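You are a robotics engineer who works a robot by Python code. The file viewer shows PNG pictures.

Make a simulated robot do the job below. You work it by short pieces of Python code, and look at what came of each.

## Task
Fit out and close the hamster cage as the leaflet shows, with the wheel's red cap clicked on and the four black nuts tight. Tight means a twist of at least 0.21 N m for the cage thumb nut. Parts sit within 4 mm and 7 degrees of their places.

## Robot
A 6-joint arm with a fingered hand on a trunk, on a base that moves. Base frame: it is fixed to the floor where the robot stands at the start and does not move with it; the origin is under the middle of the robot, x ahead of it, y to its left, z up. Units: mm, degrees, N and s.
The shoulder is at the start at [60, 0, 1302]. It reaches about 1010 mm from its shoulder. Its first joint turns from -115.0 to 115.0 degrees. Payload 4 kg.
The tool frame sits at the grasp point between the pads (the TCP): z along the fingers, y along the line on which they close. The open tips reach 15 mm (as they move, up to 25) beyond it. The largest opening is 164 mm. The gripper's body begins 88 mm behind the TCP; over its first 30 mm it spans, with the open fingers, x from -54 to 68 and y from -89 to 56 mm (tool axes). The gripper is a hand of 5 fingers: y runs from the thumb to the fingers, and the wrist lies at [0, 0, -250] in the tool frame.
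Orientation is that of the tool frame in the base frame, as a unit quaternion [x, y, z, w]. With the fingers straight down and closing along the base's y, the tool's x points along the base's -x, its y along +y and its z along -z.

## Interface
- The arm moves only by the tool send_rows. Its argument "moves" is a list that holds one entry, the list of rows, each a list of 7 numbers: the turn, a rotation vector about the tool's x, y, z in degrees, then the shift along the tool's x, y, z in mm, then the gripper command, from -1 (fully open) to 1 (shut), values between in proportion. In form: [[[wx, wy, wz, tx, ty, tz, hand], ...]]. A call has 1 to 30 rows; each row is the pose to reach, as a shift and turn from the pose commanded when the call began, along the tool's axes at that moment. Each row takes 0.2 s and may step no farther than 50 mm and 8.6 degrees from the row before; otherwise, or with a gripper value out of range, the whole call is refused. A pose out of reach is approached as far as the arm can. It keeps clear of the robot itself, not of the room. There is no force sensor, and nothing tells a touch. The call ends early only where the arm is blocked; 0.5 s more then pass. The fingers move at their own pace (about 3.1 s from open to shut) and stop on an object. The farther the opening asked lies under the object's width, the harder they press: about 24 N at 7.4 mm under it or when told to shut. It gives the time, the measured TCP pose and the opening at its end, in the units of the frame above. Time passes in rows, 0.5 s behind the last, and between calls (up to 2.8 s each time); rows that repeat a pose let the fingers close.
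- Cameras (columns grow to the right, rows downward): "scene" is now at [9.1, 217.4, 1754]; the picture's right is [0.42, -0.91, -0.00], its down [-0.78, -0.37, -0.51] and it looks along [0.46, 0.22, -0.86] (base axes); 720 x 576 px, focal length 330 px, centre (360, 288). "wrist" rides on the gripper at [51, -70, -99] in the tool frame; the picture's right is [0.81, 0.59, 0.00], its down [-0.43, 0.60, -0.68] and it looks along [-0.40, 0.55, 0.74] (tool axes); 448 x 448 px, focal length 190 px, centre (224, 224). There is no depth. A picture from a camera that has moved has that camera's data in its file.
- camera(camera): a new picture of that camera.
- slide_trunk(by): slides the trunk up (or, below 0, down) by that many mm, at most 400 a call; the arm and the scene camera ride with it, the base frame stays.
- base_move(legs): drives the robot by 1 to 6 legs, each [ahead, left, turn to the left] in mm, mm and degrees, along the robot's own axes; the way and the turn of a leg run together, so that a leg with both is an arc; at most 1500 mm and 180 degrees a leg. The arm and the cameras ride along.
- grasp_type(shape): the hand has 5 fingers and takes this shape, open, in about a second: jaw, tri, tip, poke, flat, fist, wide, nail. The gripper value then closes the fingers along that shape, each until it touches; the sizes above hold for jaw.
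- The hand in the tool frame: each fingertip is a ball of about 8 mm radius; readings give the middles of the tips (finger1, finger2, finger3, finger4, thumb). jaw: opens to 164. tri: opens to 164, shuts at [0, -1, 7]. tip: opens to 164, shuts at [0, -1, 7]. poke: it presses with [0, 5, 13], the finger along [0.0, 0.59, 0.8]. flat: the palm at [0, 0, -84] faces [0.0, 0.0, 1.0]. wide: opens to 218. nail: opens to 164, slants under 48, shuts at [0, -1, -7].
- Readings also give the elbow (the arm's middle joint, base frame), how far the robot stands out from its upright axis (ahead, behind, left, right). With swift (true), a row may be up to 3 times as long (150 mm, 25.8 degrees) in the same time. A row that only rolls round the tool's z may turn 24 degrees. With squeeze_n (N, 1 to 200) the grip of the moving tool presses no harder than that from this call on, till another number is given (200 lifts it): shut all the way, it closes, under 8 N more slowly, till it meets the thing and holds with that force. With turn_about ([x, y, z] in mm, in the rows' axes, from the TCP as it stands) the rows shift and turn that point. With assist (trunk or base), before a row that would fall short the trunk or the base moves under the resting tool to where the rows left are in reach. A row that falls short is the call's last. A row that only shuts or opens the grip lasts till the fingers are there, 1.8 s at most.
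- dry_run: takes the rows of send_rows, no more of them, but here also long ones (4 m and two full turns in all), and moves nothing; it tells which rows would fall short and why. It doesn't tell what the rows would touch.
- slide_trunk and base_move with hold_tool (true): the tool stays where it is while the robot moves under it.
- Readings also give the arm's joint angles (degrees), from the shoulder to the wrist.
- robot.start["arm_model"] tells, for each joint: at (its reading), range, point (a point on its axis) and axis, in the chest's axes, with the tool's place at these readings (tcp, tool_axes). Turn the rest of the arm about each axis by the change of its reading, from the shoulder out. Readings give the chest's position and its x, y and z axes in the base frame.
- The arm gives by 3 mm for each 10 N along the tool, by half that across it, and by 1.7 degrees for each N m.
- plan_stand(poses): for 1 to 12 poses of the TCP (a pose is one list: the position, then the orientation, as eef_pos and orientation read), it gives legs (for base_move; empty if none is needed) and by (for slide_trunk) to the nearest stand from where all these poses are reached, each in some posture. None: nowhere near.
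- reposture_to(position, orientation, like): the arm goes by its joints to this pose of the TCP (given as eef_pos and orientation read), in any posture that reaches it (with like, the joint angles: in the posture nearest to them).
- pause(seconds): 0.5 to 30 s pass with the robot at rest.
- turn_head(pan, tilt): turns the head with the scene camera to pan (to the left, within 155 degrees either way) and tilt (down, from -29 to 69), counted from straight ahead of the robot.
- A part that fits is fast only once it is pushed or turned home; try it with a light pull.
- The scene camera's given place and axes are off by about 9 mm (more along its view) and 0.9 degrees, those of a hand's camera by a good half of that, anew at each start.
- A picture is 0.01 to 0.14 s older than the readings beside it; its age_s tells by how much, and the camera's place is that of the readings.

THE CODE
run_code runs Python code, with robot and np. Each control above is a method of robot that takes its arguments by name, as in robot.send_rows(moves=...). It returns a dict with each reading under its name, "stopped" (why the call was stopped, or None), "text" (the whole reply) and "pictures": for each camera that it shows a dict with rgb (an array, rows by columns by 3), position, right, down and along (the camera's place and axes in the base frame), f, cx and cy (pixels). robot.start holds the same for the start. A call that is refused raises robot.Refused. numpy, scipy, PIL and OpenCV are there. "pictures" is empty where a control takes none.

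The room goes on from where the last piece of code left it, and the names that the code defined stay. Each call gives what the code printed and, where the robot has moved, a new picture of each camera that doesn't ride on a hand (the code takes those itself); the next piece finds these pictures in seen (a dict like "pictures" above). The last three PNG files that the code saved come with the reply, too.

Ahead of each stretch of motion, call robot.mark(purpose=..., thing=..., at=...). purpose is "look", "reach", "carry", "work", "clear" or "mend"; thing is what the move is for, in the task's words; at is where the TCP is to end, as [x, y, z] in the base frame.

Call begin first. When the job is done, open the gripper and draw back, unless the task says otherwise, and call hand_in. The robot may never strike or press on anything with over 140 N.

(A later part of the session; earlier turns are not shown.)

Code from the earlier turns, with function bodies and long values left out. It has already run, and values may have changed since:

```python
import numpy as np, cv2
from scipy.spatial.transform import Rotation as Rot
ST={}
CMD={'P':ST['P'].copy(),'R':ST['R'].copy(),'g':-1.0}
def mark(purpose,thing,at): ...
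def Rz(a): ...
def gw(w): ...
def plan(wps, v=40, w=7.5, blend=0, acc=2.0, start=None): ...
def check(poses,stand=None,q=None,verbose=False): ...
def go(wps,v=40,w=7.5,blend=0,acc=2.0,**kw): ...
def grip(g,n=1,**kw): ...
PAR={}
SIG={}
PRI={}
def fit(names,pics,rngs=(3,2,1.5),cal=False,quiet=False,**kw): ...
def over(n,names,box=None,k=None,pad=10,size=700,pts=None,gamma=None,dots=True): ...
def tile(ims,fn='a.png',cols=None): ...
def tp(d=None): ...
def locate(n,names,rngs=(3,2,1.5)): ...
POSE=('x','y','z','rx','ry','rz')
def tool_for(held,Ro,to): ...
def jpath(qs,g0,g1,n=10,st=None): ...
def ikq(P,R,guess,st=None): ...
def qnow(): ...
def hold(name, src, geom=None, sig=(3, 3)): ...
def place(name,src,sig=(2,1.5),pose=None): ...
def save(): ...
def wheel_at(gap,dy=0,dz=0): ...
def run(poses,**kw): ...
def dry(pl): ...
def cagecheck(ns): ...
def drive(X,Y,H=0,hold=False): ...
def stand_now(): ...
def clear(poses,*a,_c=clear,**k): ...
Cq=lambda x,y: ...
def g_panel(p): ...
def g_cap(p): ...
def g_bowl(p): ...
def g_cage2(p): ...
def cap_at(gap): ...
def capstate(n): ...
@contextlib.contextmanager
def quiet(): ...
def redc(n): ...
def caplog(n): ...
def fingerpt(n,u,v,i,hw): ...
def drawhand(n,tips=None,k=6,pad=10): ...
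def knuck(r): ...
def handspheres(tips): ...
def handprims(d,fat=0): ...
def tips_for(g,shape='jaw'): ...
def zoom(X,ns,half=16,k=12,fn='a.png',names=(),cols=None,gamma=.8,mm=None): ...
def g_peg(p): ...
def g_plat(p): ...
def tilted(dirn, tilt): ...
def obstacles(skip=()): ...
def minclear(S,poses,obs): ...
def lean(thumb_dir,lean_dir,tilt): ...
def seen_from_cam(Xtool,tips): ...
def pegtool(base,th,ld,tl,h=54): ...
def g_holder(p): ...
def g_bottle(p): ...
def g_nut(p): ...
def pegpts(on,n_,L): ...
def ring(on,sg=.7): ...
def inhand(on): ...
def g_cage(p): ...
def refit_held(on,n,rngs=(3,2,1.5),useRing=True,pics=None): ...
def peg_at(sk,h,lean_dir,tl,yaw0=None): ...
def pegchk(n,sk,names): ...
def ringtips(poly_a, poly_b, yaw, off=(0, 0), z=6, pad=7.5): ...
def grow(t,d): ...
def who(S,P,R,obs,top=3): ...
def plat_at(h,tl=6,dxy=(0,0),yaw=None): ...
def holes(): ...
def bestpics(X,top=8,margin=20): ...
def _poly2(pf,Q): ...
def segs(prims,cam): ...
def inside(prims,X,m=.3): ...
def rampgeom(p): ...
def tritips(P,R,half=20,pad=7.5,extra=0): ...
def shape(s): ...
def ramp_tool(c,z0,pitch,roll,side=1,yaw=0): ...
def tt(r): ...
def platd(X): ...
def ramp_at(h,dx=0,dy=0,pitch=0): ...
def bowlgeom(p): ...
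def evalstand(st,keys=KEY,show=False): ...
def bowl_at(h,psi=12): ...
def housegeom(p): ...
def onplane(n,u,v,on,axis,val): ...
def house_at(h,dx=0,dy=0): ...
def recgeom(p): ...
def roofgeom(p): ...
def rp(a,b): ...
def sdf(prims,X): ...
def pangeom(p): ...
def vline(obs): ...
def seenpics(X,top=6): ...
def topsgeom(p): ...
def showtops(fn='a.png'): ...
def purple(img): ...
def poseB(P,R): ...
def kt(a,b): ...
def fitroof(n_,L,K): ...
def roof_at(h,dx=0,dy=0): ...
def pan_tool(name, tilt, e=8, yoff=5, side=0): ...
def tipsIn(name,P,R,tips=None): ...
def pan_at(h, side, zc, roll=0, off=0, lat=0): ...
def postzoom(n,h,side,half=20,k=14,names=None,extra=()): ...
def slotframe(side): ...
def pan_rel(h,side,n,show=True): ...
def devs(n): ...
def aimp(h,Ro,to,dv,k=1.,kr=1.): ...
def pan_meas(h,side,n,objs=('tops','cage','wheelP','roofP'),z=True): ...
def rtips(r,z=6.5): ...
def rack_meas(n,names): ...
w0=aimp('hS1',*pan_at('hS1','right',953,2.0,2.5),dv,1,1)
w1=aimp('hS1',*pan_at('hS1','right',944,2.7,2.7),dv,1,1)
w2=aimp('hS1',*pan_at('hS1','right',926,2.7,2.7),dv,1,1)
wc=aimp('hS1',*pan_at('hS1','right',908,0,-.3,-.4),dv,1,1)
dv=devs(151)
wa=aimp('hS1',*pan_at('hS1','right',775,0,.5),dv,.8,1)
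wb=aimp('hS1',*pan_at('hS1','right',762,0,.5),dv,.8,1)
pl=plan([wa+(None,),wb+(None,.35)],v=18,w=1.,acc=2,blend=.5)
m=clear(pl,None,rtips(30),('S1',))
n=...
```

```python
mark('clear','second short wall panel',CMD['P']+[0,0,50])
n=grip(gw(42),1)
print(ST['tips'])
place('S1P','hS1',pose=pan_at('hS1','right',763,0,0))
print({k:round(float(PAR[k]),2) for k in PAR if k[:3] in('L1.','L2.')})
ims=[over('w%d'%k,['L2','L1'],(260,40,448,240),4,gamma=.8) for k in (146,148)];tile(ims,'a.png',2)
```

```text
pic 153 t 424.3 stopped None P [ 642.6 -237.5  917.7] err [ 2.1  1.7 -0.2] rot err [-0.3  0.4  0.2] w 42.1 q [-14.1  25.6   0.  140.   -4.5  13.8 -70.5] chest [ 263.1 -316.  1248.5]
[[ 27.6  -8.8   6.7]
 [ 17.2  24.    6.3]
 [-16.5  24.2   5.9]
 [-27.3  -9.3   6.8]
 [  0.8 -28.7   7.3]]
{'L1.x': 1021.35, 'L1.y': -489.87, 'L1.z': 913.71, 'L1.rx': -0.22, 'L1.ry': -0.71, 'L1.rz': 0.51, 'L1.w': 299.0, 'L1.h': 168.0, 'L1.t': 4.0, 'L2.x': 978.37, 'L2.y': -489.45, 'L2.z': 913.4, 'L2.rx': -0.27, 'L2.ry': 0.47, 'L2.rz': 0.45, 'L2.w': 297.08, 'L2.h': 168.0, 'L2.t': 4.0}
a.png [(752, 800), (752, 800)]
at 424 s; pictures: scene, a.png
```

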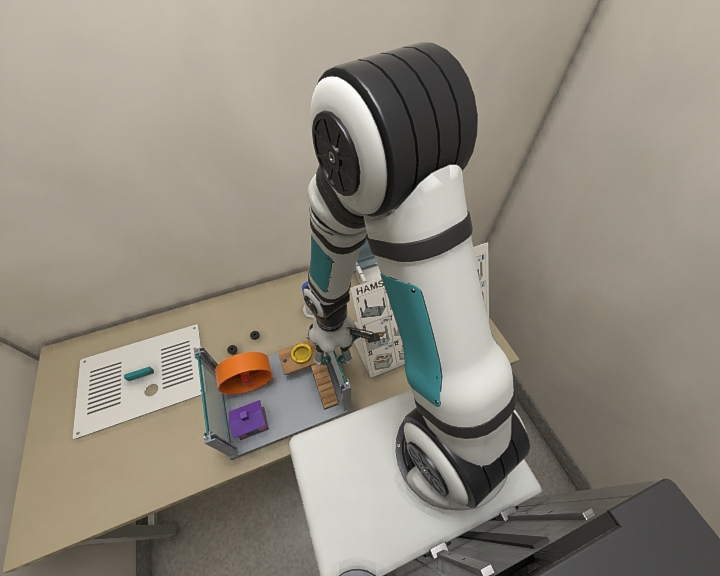

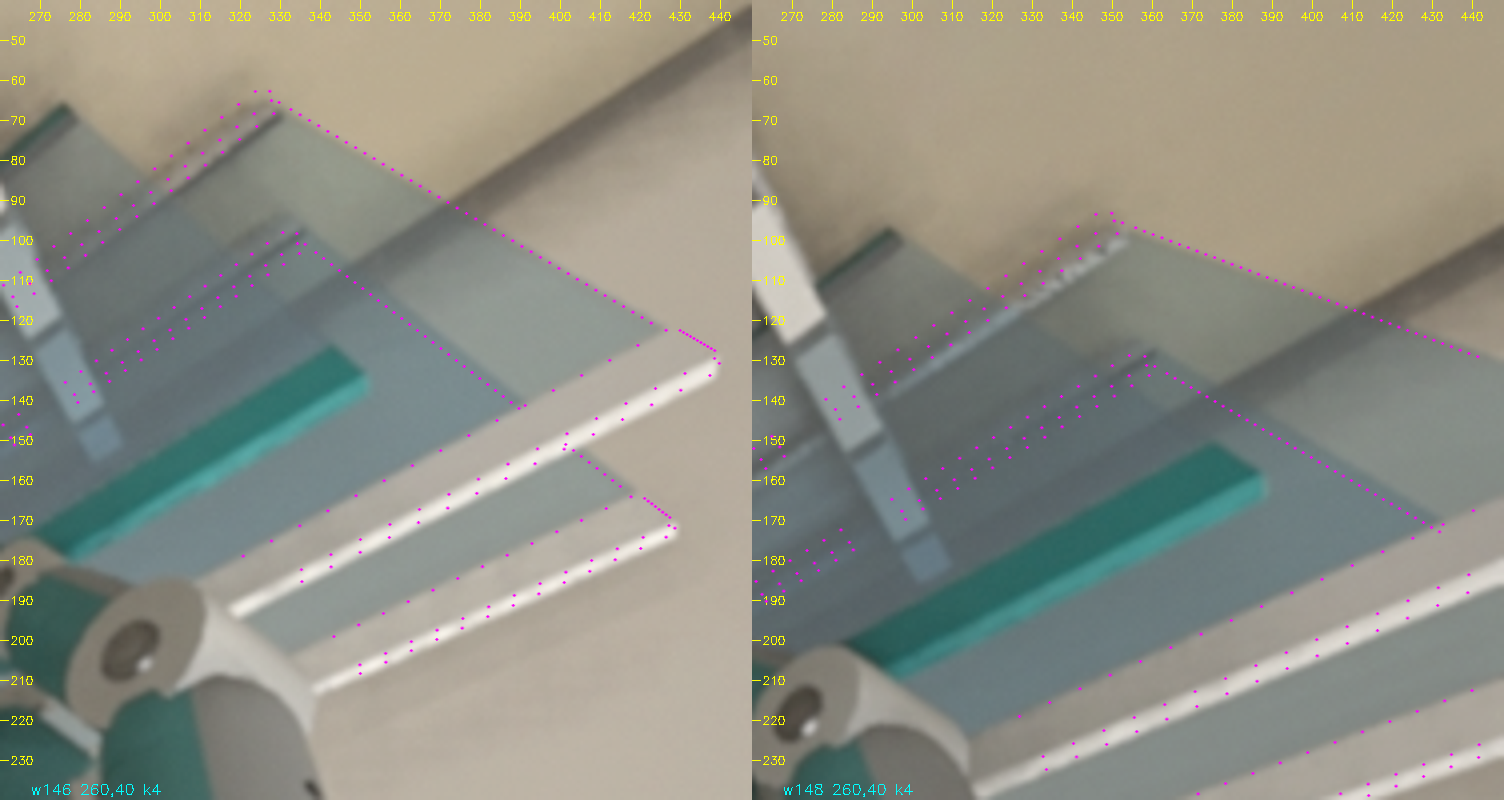

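```python
PAR['L2.ry']=PRI['L2.ry']=-0.7
fit(['L2'],['w146','w147'],(2,1.5,1.2),only=POSE)
for tilt in (3,5,8):
    Pg,Rg=pan_tool('L2',tilt,11,5.5);print(tilt,Pg,who(handspheres(rtips(26)),Pg,Rg,obstacles(),4))
Pg,Rg=pan_tool('L2',6,11,5.5)
P0=CMD['P'].copy();R0_=CMD['R']
Ph=Pg+[0,0,34]-np.array([1.5,1.5,-1.5])
wps=[(P0+[0,0,42],None,None,.6),([700,-215,1030],Rz(-15)@R0_,None),([860,-280,1055],Rz(-60)@R0_,gw(36)),([960,-450,1030],Rg,None),(Ph+[0,0,30],Rg,None,.8),(Ph,Rg,None,.5)]
pl=plan(wps,v=44,w=7.5,blend=1.2);check(pl)
clear(pl,None,rtips(29),())
```

```text
L2 {'x': '978.66+-0.54', 'y': '-488.80+-0.46', 'z': '913.07+-0.33', 'rx': '-0.02+-0.12', 'ry': '-0.92+-0.14', 'rz': '0.69+-0.18', 't': np.float64(3.71), 'hs': np.float64(10.19), 'h': np.float64(165.89), 'w': np.float64(297.08)}
L2     {'w146': (147, 0.19), 'w147': (131, 0.2)}
3 [ 973.  -488.9  906.2] [(('L2', 0), 3.4), (('L2', 3), 3.4), (('L1', 2), 4.6), (('L1', 1), 4.8)]
5 [ 972.9 -488.9  906. ] [(('L2', 0), 3.3), (('L2', 3), 3.3), (('L1', 2), 5.7), (('L1', 1), 5.9)]
8 [ 972.7 -488.9  905.7] [(('L2', 0), 3.2), (('L2', 3), 3.2), (('L2', 1), 6.7), (('L2', 2), 6.7)]
20 rows; max err 0.0 qmin [-14.4  14.4  75.6  -3.6  14.1 -72. ] qmax [ 16.4  54.7 141.    2.8  48.5 -16. ] max step 6.353909910696363 end [ 16.4  54.7  75.6   2.8  43.1 -18.4]
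clear: S1P/f1 5.1@0.5, S1P/f4 6.7@0.5, S1P/f3 6.9@0, S1P/f2 7.8@0, L2/f1 17.1@19, L2/f4 17.1@19, L2/f2 21.8@19, L2/f3 21.8@19, L1/f3 24.6@19, L1/f2 24.7@19
at 424 s; pictures: none, as the robot has not moved
```

```python
if dry(pl):
    mark('reach','long wall panel',Pg)
    n=run(pl)
    locate(n,['L2','L1'])
    Pa,Ra=tp('w%d'%n);print(tipsIn('L2',Pa,Ra))
    a=over('w%d'%n,['L2','L1'],(100,40,448,340),3,gamma=.8);tile([a],'a.png')
```

```text
dry: ['every row is in reach']
pic 154 t 429.2 stopped None P [ 975.2 -488.8  940.4] err [ 3.9  1.6 -1. ] rot err [-0.2  0.4  0.2] w 37.0 q [ 15.9  54.8   0.   75.2   2.3  43.7 -17.8] chest [ 264.4 -316.5 1248.2]
w154 dp [ 0.1 -0.6 -1.1 -0.   0.1 -0. ] sd [0.2 0.3 0.3] {'L2': (186, 0.55), 'L1': (92, 0.36)} tool [ 975.2 -489.3  939.3]
[[-10.7  24.9  19.8]
 [ 18.1  13.7  21.6]
 [ 18.6 -15.2  22.2]
 [-10.8 -25.6  19.7]
 [-28.8  -1.4  16.7]]
a.png [(1044, 900)]
at 429 s; pictures: scene, a.png
```

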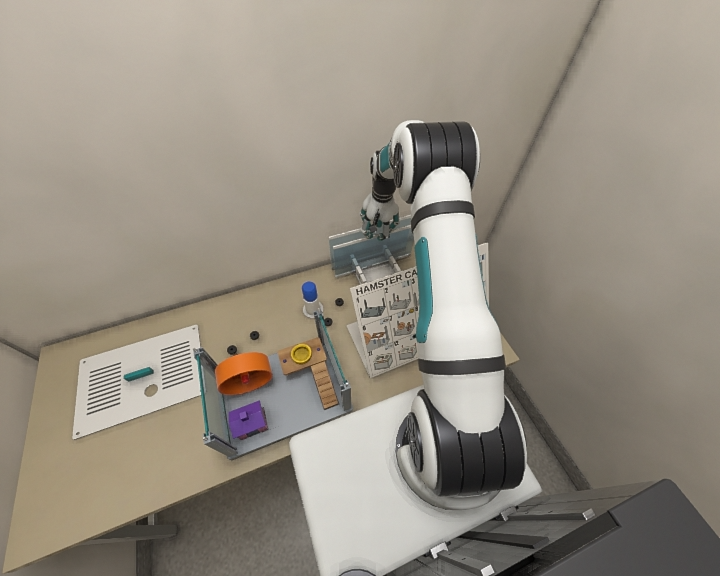

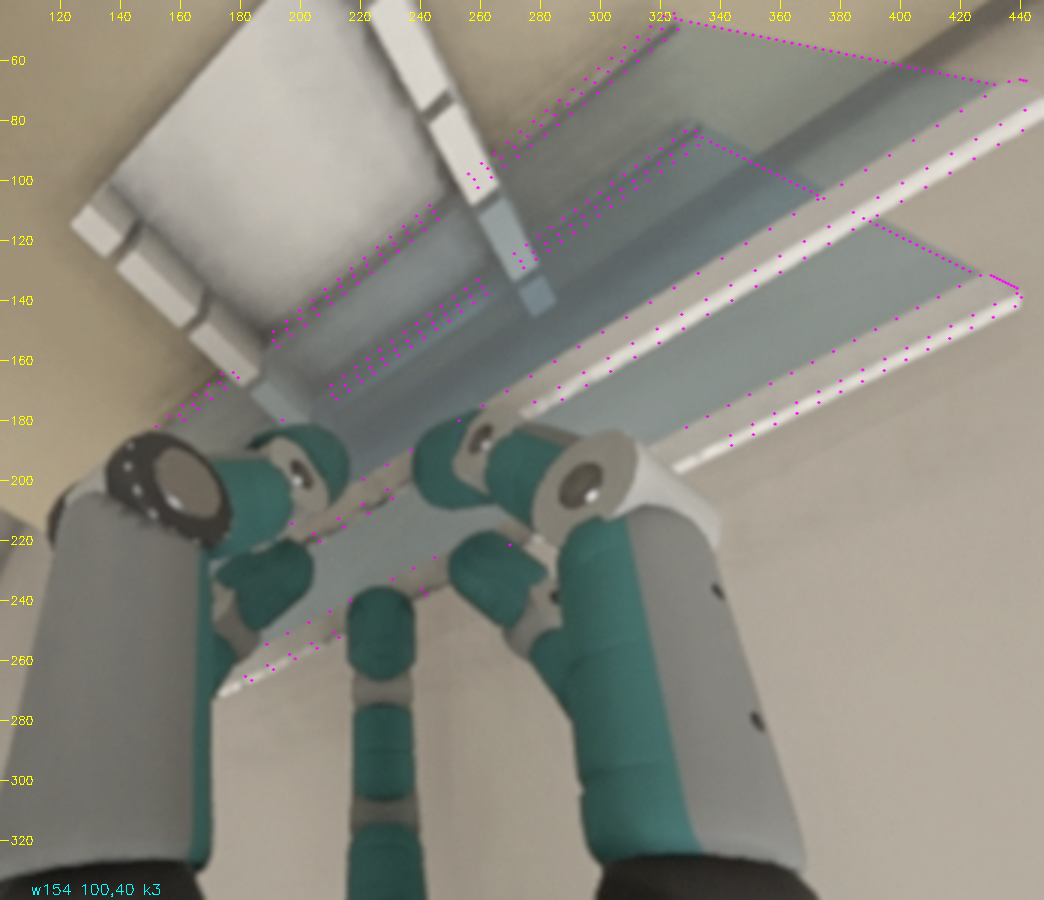

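```python
locate(154,['L1'])
for k in ('x','y','z','rx','ry','rz'): PRI['L2.'+k]=PAR['L2.'+k]
SIG['L2.z']=.5;SIG['L2.rx']=.2
fit(['L2'],['w154'],(3,2,1.5),only=POSE)
Pa,Ra=tp('w154');print(tipsIn('L2',Pa,Ra))
a=over('w154',['L2','L1'],(200,40,448,220),4,gamma=.8);tile([a],'a.png')
```

```text
w154 dp [ 0.1 -1.7 -1.4 -0.   0.  -0. ] sd [0.4 0.3 0.4] {'L1': (106, 0.39)} tool [ 975.3 -490.5  939. ]
L2 {'x': '978.25+-0.41', 'y': '-490.22+-0.59', 'z': '913.20+-0.47', 'rx': '0.02+-0.16', 'ry': '-1.44+-0.11', 'rz': '0.82+-0.13', 't': np.float64(3.71), 'hs': np.float64(10.19), 'h': np.float64(165.89), 'w': np.float64(297.08)}
L2     {'w154': (178, 0.26)}
[[-10.   25.2  19.5]
 [ 18.7  14.   21.1]
 [ 19.2 -14.9  21.7]
 [-10.3 -25.3  19.3]
 [-28.2  -1.1  16.5]]
a.png [(992, 720)]
at 429 s; pictures: a.png
```

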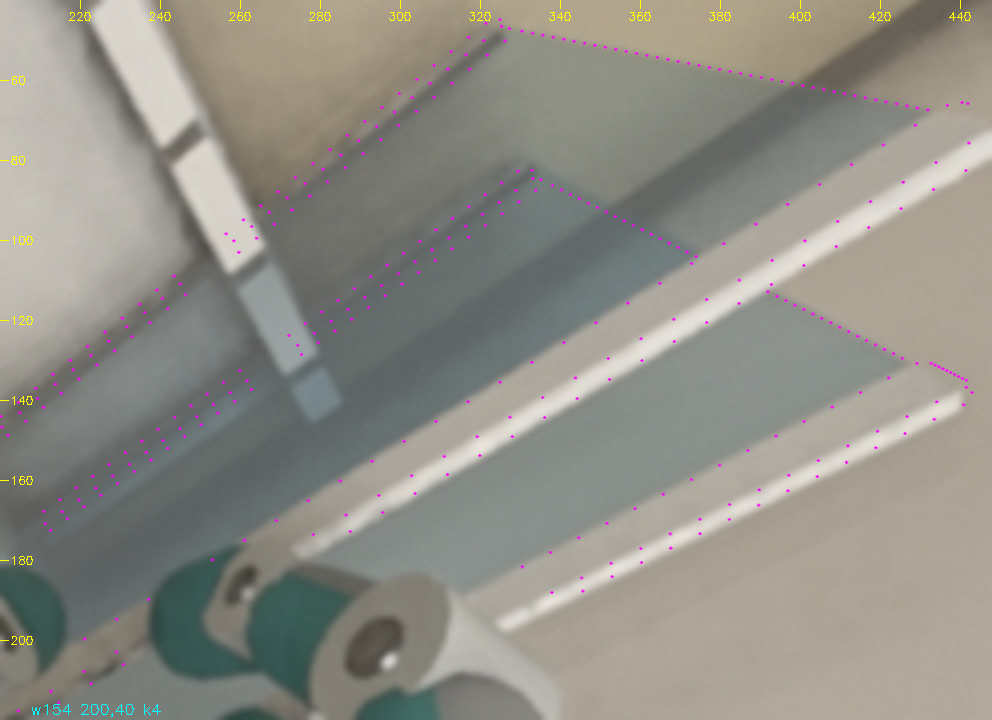

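```python
Pg,Rg=pan_tool('L2',5,11,5.8);dv=devs(154);print(dv[0],np.degrees(dv[1]))
Pc=Pg-dv[0]-np.array([0.3,0,1.]);Rc=Rot.from_rotvec(-0.8*dv[1]).as_matrix()@Rg
print(CMD['P'],Pc,who(handspheres(rtips(26)),Pg,Rg,obstacles(),4))
pl=plan([(Pc+[-.5,0,22],Rc,None),(Pc,Rc,None)],v=12,blend=.5)
n=run(pl)
locate(n,['L2','L1'])
Pa,Ra=tp('w%d'%n);print(n,Pa-Pg)
print(tipsIn('L2',Pa,Ra))
a=over('w%d'%n,['L2','L1'],(100,40,448,340),3,gamma=.8);tile([a],'a.png')
```

```text
[ 3.9 -0.1 -2.4] [-0.2  0.4  0.2]
[ 971.3 -490.4  941.4] [ 968.  -490.2  907.4] [(('L2', 3), 3.6), (('L2', 0), 3.6), (('L2', 1), 6.4), (('L2', 2), 6.4)]
pic 155 t 430.5 stopped None P [ 970.9 -488.4  906.7] err [ 2.8  1.8 -0.6] rot err [-0.3  0.4  0.2] w 37.0 q [ 16.   57.8   0.   75.4   2.5  40.6 -18.1] chest [ 264.5 -316.6 1248.2]
w155 dp [-0.1 -1.7 -1.1 -0.   0.  -0. ] sd [0.2 0.2 0.2] {'L2': (167, 0.24), 'L1': (104, 0.42)} tool [ 970.8 -490.   905.7]
155 [-1.5  0.3 -0.4]
[[-15.4  25.7 -13.7]
 [ 13.4  14.5 -12.2]
 [ 13.9 -14.4 -11.6]
 [-15.6 -24.8 -13.9]
 [-33.5  -0.6 -16.7]]
a.png [(1044, 900)]
at 431 s; pictures: scene, a.png
```

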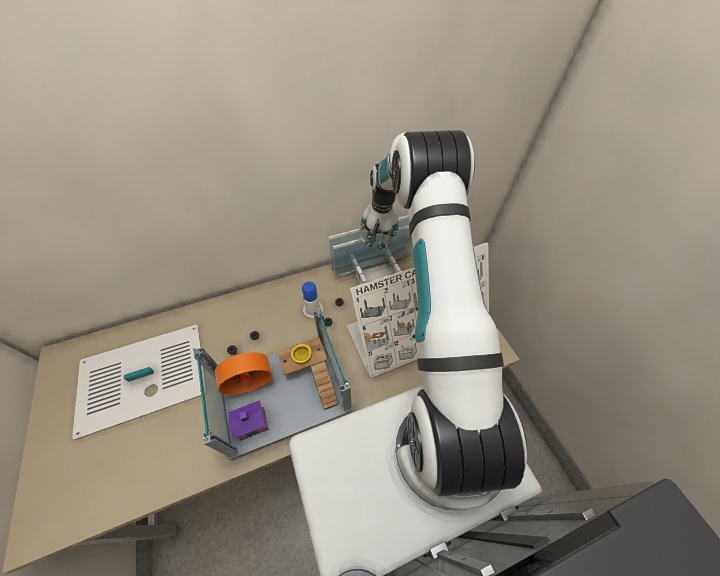

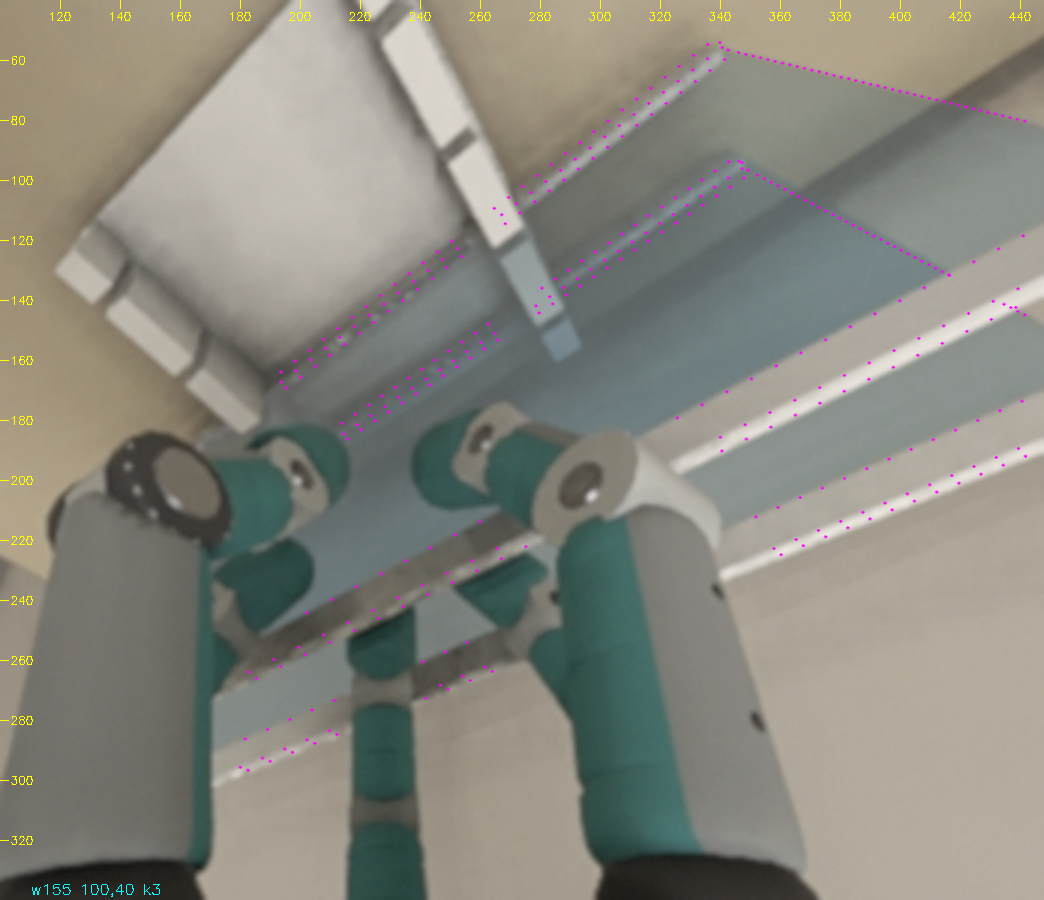

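```python
dv=devs(155);print(dv[0],np.degrees(dv[1]))
Pq,Rq=pan_tool('L2',0,11,3.8)
print(who(handspheres(rtips(18.5)),Pq,Rq,obstacles(skip=('L2',)),2))
Rc=Rot.from_rotvec(-0.8*dv[1]).as_matrix()@Rq;Pc=Pq-0.9*dv[0]
pl=plan([(Pc,Rc,gw(22))],v=12,w=4)
pl+= [(Pc,Rc,gw(8))]*2
n=run(pl,squeeze_n=24)
print(ST['tips'])
locate(n,['L1'])
Pa,Ra=tp('w%d'%n);print(tipsIn('L2',Pa,Ra))
hold('hL2','L2')
PRI['hL2.y']=PAR['hL2.y']=(ST['tips'][[0,3],1].mean()+ST['tips'][[1,2],1].mean())/2;SIG['hL2.y']=.3
fit(['hL2'],['w%d'%n],(4,3,2,1.5),only=POSE)
a=over('w%d'%n,['hL2'],(100,40,448,340),3,gamma=.8);tile([a],'a.png')
Ro,to=pan_at('hL2','front',957,1.0,0.5);Ph,Rh=tool_for('hL2',Ro,to);print(Ph)
Ph=Ph-np.array([2.,2.,0.]) 
P0=CMD['P'].copy();R0_=CMD['R']
wps=[(P0+[-0.5,0,20],None,None,.35),(P0+[-1.5,0,62],None,None,.6),(P0+[-12,70,160],None,None),([915,-240,1140],Rh,None),([820,-110,1145],Rh,None),([690,-80,1145],Rh,None),(Ph+[15,0,24],Rh,None,.8),(Ph,Rh,None,.4)]
pl=plan(wps,v=38,w=7,blend=1.0);check(pl)
clear(pl,'hL2',ST['tips'],('L2',));dry(pl)
```

```text
[ 2.7  0.1 -1.7] [-0.4  0.4  0.2]
[(('L1', 2), 6.8), (('L1', 1), 7.0)]
pic 156 t 433.1 stopped None P [ 975.4 -487.7  906.1] err [ 3.2  2.7 -2.1] rot err [0.  0.3 0.2] w 12.3 q [ 15.5  61.3   0.   67.9   0.9  49.3 -16.5] chest [ 264.8 -316.6 1248.2]
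[[ 9.  -2.8  5.4]
 [ 7.2 12.5  4. ]
 [-6.8 12.   3.4]
 [-8.9 -3.5  4.7]
 [ 0.  -7.9  3.5]]
w156 dp [-0.6  0.1 -1.  -0.   0.   0. ] sd [0.4 0.5 0.3] {'L1': (78, 0.41)} tool [ 974.8 -487.6  905.1]
[[ -6.4  11.7 -13.4]
 [  8.9   9.9 -12. ]
 [  8.4  -4.1 -11.5]
 [ -7.1  -6.2 -12.8]
 [-11.5   2.7 -11.5]]
hL2 {'x': '-0.55+-1.02', 'y': '4.40+-0.29', 'z': '-7.94+-0.41', 'rx': '0.13+-0.14', 'ry': '0.01+-0.31', 'rz': '-0.33+-0.24', 't': np.float64(3.71), 'hs': np.float64(10.19), 'h': np.float64(165.89), 'w': np.float64(297.08)}
hL2     {'w156': (167, 0.37)}
a.png [(1044, 900)]
[ 531.1  -74.  1117.5]
29 rows; max err 0.0 qmin [-49.2  -8.8  68.4  -0.8  49.2 -16.6] qmax [ 15.9  60.9 139.3   1.   63.3  49.8] max step 5.4534798837047305 end [-49.2  -8.2 139.3  -0.7  49.5  49.8]
clear: rack/held 11.2@2.5, tops/held 12.5@28, table/held 13.4@0, L1/f2 14.0@0, L1/f3 14.2@0
dry: ['every row is in reach']
at 433 s; pictures: scene, a.png
```

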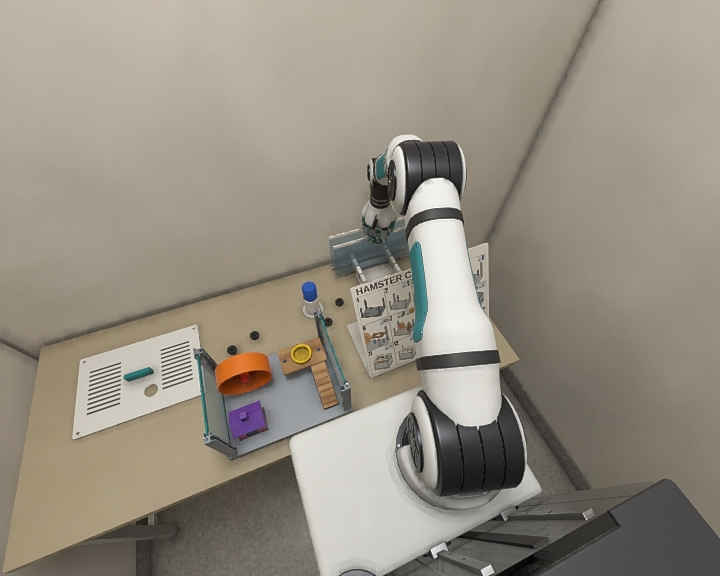

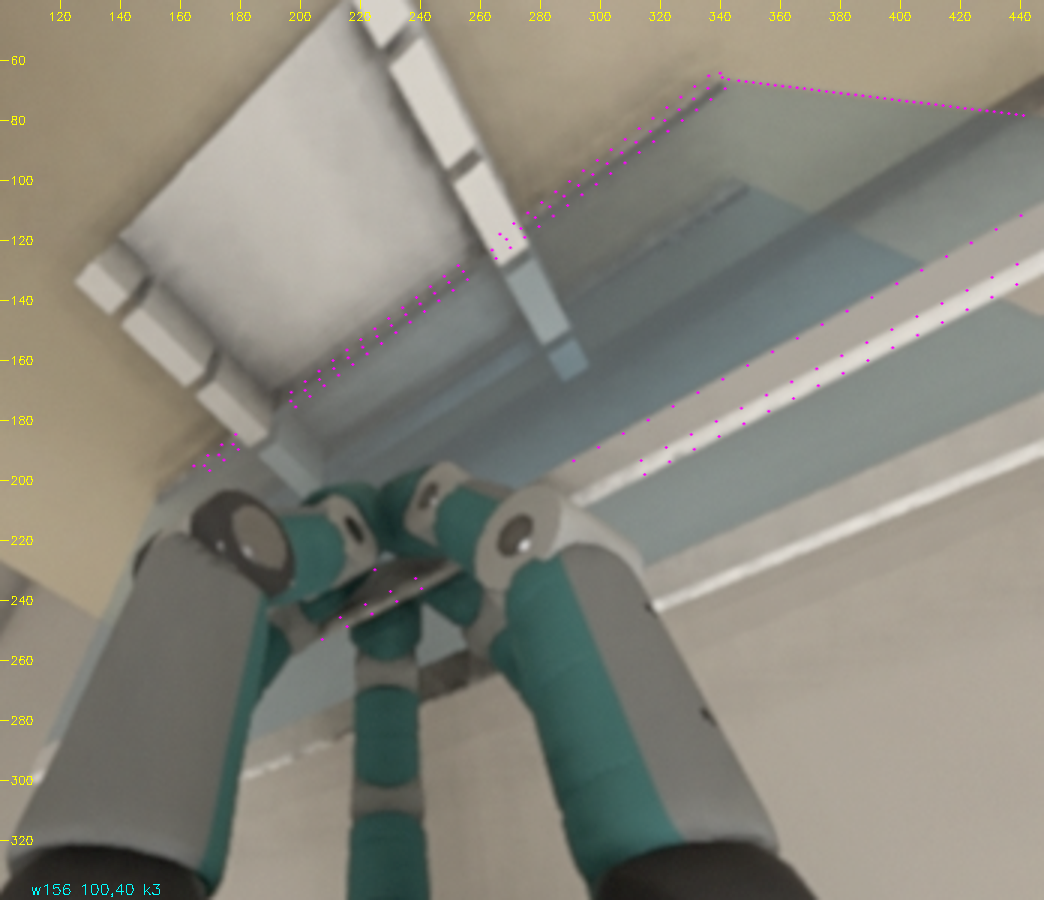

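```python
n=grip(1.0,1,squeeze_n=22)
print(ST['tips'])
PRI['hL2.y']=PAR['hL2.y']=(ST['tips'][[0,3],1].mean()+ST['tips'][[1,2],1].mean())/2
fit(['hL2'],['w%d'%n],(4,3,2,1.5),only=POSE)
a=over('w%d'%n,['hL2'],(100,40,448,340),3,gamma=.8);tile([a],'a.png')
```

```text
pic 157 t 438.2 stopped None P [ 975.4 -487.7  906.2] err [ 3.3  2.7 -2. ] rot err [0.  0.4 0.2] w 12.4 q [ 15.5  61.4   0.   67.8   0.9  49.4 -16.4] chest [ 264.8 -316.6 1248.2]
[[ 8.6 -3.   4.1]
 [ 7.3 11.4  4.1]
 [-5.9 11.2  4.4]
 [-9.1 -3.7  4. ]
 [ 0.  -7.9  3.5]]
hL2 {'x': '-1.92+-1.13', 'y': '3.82+-0.29', 'z': '-8.55+-0.41', 'rx': '-0.27+-0.16', 'ry': '0.49+-0.34', 'rz': '-0.48+-0.28', 't': np.float64(3.71), 'hs': np.float64(10.19), 'h': np.float64(165.89), 'w': np.float64(297.08)}
hL2     {'w157': (155, 0.4)}
a.png [(1044, 900)]
at 438 s; pictures: scene, a.png
```

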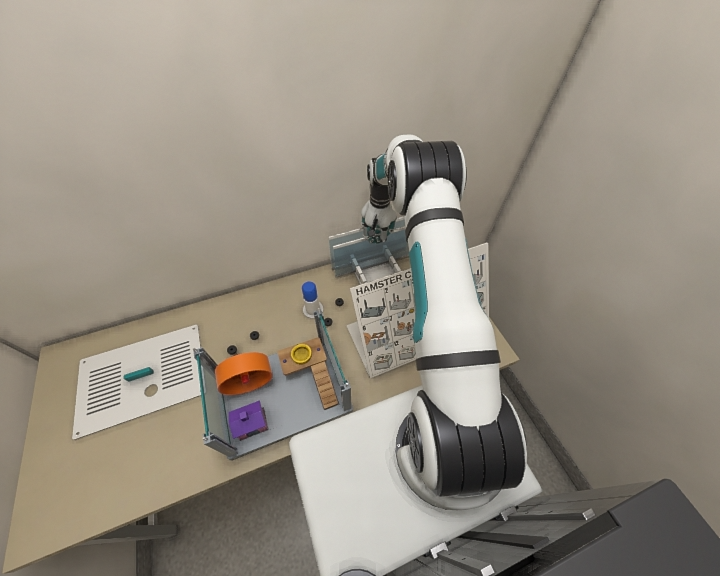

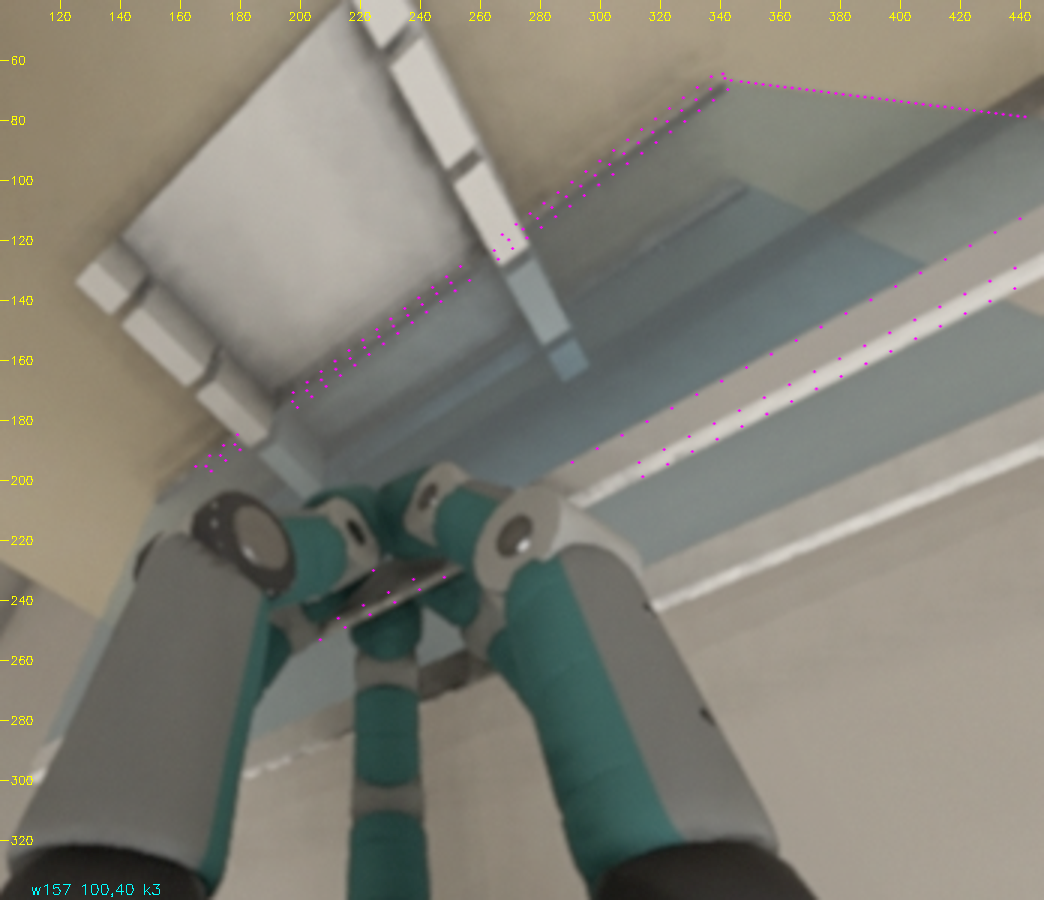

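```python
mark('carry','long wall panel',Ph-[0,0,194])
n=go([(CMD['P']+[-.7,0,35],None,None)],v=14)
print(ST['tips'])
fit(['hL2'],['w%d'%n],(4,3,2,1.5),only=POSE)
a=over('w%d'%n,['hL2'],(100,40,448,340),3,gamma=.8);tile([a],'a.png')
```

```text
pic 158 t 439.8 stopped None P [ 973.5 -486.6  941.8] err [ 2.1  3.8 -1.4] rot err [-0.   0.2  0.2] w 12.4 q [ 15.4  57.2   0.   69.9   0.9  51.3 -16.3] chest [ 264.7 -316.5 1248.2]
[[ 8.6 -3.   4.1]
 [ 5.9 11.   4.5]
 [-6.3 11.8  4.4]
 [-9.1 -3.7  4. ]
 [ 0.  -7.9  3.5]]
hL2 {'x': '-0.16+-0.81', 'y': '3.83+-0.29', 'z': '-8.47+-0.39', 'rx': '-0.91+-0.10', 'ry': '-0.05+-0.25', 'rz': '-0.10+-0.16', 't': np.float64(3.71), 'hs': np.float64(10.19), 'h': np.float64(165.89), 'w': np.float64(297.08)}
hL2     {'w158': (191, 0.22)}
a.png [(1044, 900)]
at 440 s; pictures: scene, a.png
```

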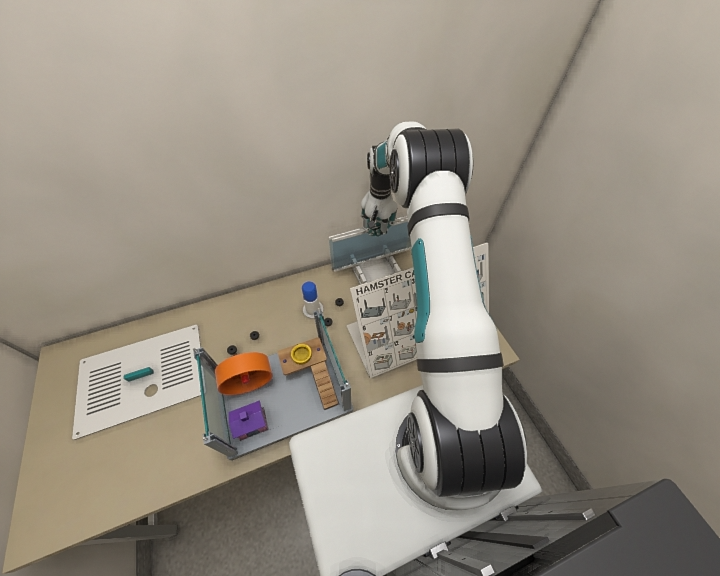

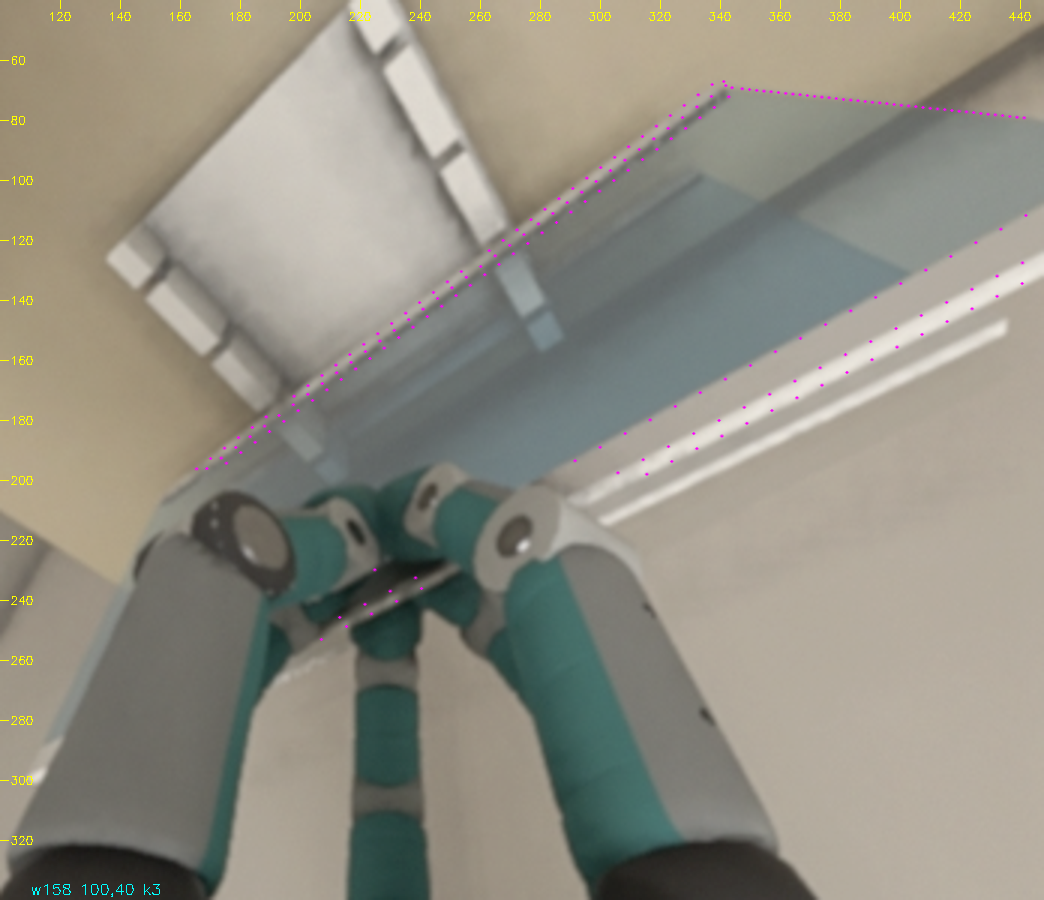

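```python
Ro,to=pan_at('hL2','front',957,1.0,0.5);Ph,Rh=tool_for('hL2',Ro,to);print(Ph)
Ph=Ph-np.array([2.,2.,0.]) 
P0=CMD['P'].copy();R0_=CMD['R']
wps=[(P0+[-.8,0,27],None,None,.6),(P0+[-11,70,125],None,None),([915,-240,1140],Rh,None),([820,-110,1145],Rh,None),([690,-80,1145],Rh,None),(Ph+[15,0,24],Rh,None,.8),(Ph,Rh,None,.4)]
pl=plan(wps,v=36,w=7,blend=1.0,acc=2.5);check(pl)
m=clear(pl,'hL2',ST['tips'],('L2',))
if dry(pl) and m>8:
    n=run(pl)
    print(ST['tips'])
    X=pan_meas('hL2','front',n,objs=('tops','cage','wheelP','roofP'),z=False)
    a=over('w%d'%n,['hL2','tops'],(60,0,448,300),2.6,gamma=.8);tile([a],'b.png')
    postzoom(n,'hL2','front')
```

```text
[ 531.5  -74.4 1117.1]
28 rows; max err 0.0 qmin [-48.5  -8.1  69.8  -0.6  50.  -16.5] qmax [ 15.9  57.  138.9   1.   64.7  48.1] max step 5.506038073466826 end [-48.5  -7.7 138.9   0.4  50.   48.1]
clear: rack/held 11.5@0, tops/held 12.5@27
dry: ['every row is in reach']
pic 159 t 448.1 stopped None P [ 531.2  -74.1 1117.3] err [1.7 2.3 0.2] rot err [-0.3  0.4  0.1] w 12.3 q [-48.4  -7.1   0.  138.2   0.5  50.5  47.8] chest [ 262.  -316.2 1249.2]
[[ 8.6 -3.   4.1]
 [ 5.9 11.   4.5]
 [-6.  10.6  2.7]
 [-9.1 -3.7  4. ]
 [ 0.  -7.9  3.5]]
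w159 dp [-0.2 -1.2 -0.5 -0.   0.   0. ] sd [0.2 0.2 0.3] {'tops': (54, 0.24), 'cage': (203, 0.21), 'wheelP': (93, 0.52), 'roofP': (80, 0.18)} tool [ 531.   -75.2 1116.8]
hL2 {'x': '-0.20+-0.74', 'y': '3.85+-0.29', 'z': '-8.16+-0.37', 'rx': '-1.08+-0.09', 'ry': '0.44+-0.22', 'rz': '-0.01+-0.15', 't': np.float64(3.71), 'hs': np.float64(10.19), 'h': np.float64(165.89), 'w': np.float64(297.08)}
hL2     {'w159': (187, 0.17)}
corners (normal, along, z): low+ [ -1.2 147.7 956.8] low- [  -1.3 -149.4  961.2] top+ [  -0.4  150.1 1122.7] top- [  -0.5 -146.9 1127.1]
b.png [(1008, 780)]
a.png [(560, 560), (560, 560), (560, 560), (560, 560)]
at 448 s; pictures: scene, b.png, a.png
```

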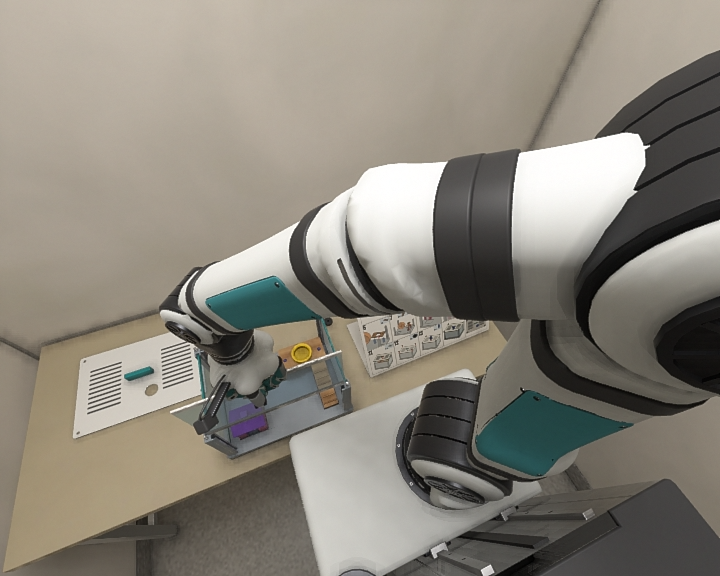

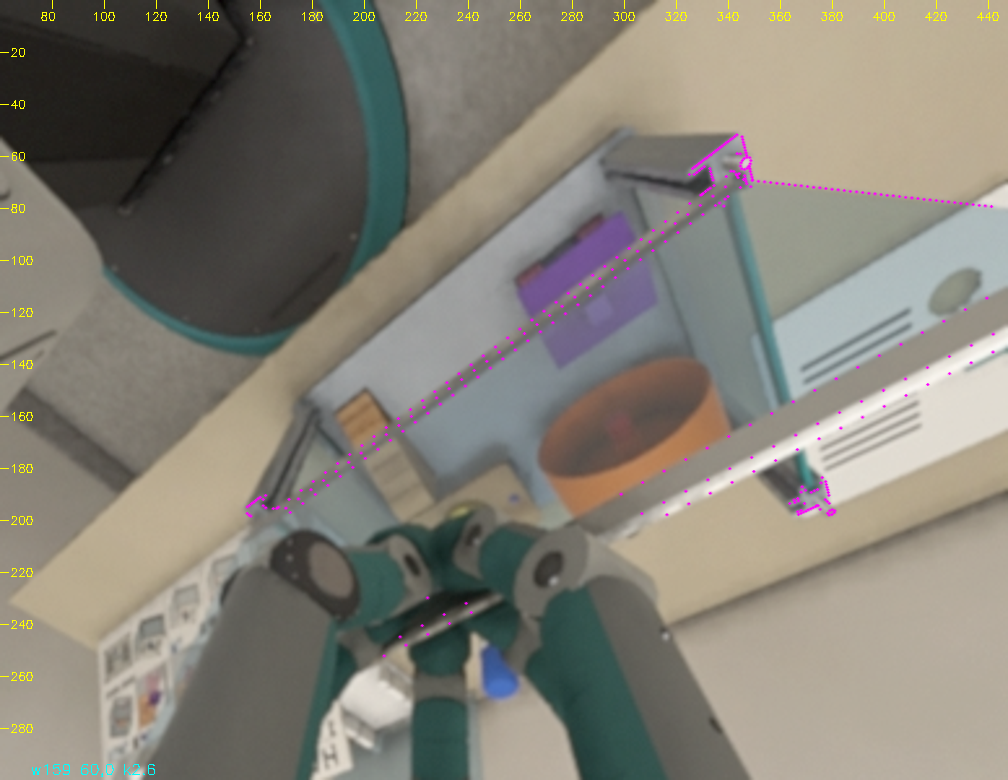

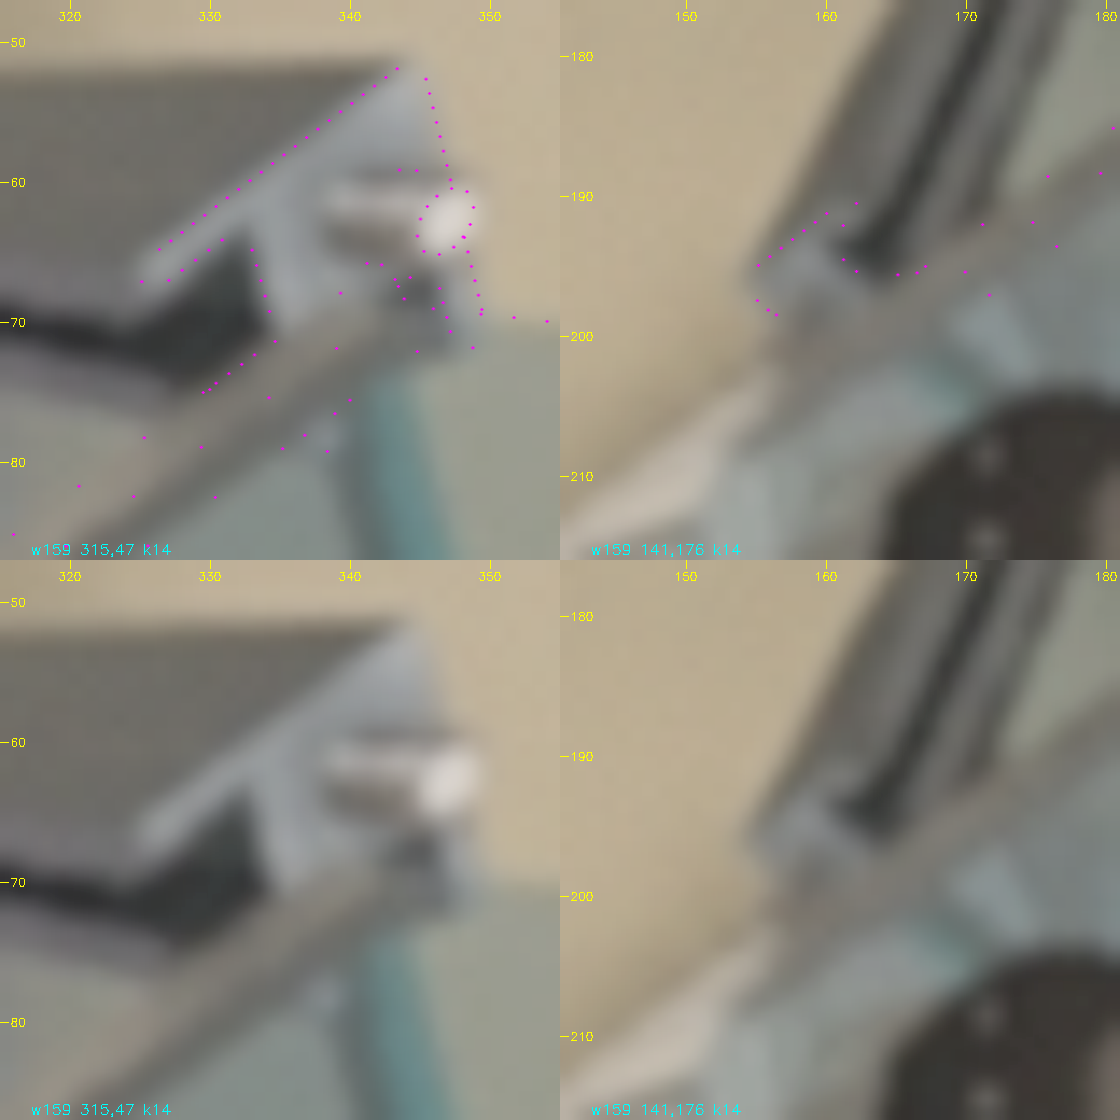

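```python
dv=devs(159);print(dv[0],np.degrees(dv[1]))
w1=aimp('hL2',*pan_at('hL2','front',944,1.8,1.2),dv,1,1);w2=aimp('hL2',*pan_at('hL2','front',925.8,1.8,1.2),dv,1,1)
print(CMD['P'],w1[0],w2[0])
pl=plan([w1+(None,),w2+(None,)],v=7,w=1.5,blend=.5);print(len(pl))
n=run(pl)
X=pan_meas('hL2','front',n,objs=('tops','cage','roofP'))
```

```text
[ 1.5  1.2 -0.2] [-0.3  0.4  0.1]
[ 529.5  -76.4 1117.1] [ 530.   -74.1 1106.6] [ 530.   -74.1 1088.4]
7
pic 160 t 452.1 stopped None P [ 531.8  -71.5 1088.8] err [1.9 2.6 0.3] rot err [-0.   0.4  0.1] w 12.3 q [-49.   -2.9   0.  138.9  -0.3  45.9  49. ] chest [ 262.1 -316.1 1249.2]
w160 dp [ 0.5 -1.  -0.6  0.   0.1 -0. ] sd [0.2 0.2 0.3] {'tops': (57, 0.21), 'cage': (205, 0.2), 'roofP': (90, 0.23)} tool [ 532.3  -72.5 1088.2]
hL2 {'x': '0.18+-0.81', 'y': '3.90+-0.29', 'z': '-9.09+-0.35', 'rx': '-0.82+-0.10', 'ry': '-0.04+-0.23', 'rz': '-0.14+-0.18', 't': np.float64(3.71), 'hs': np.float64(10.19), 'h': np.float64(165.89), 'w': np.float64(297.08)}
hL2     {'w160': (185, 0.24)}
corners (normal, along, z): low+ [ -0.2 147.6 926.4] low- [   0.5 -149.3  936.5] top+ [   0.6  153.3 1092.2] top- [   1.3 -143.6 1102.3]
a.png [(560, 560), (560, 560), (560, 560), (560, 560)]
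at 452 s; pictures: scene, a.png
```

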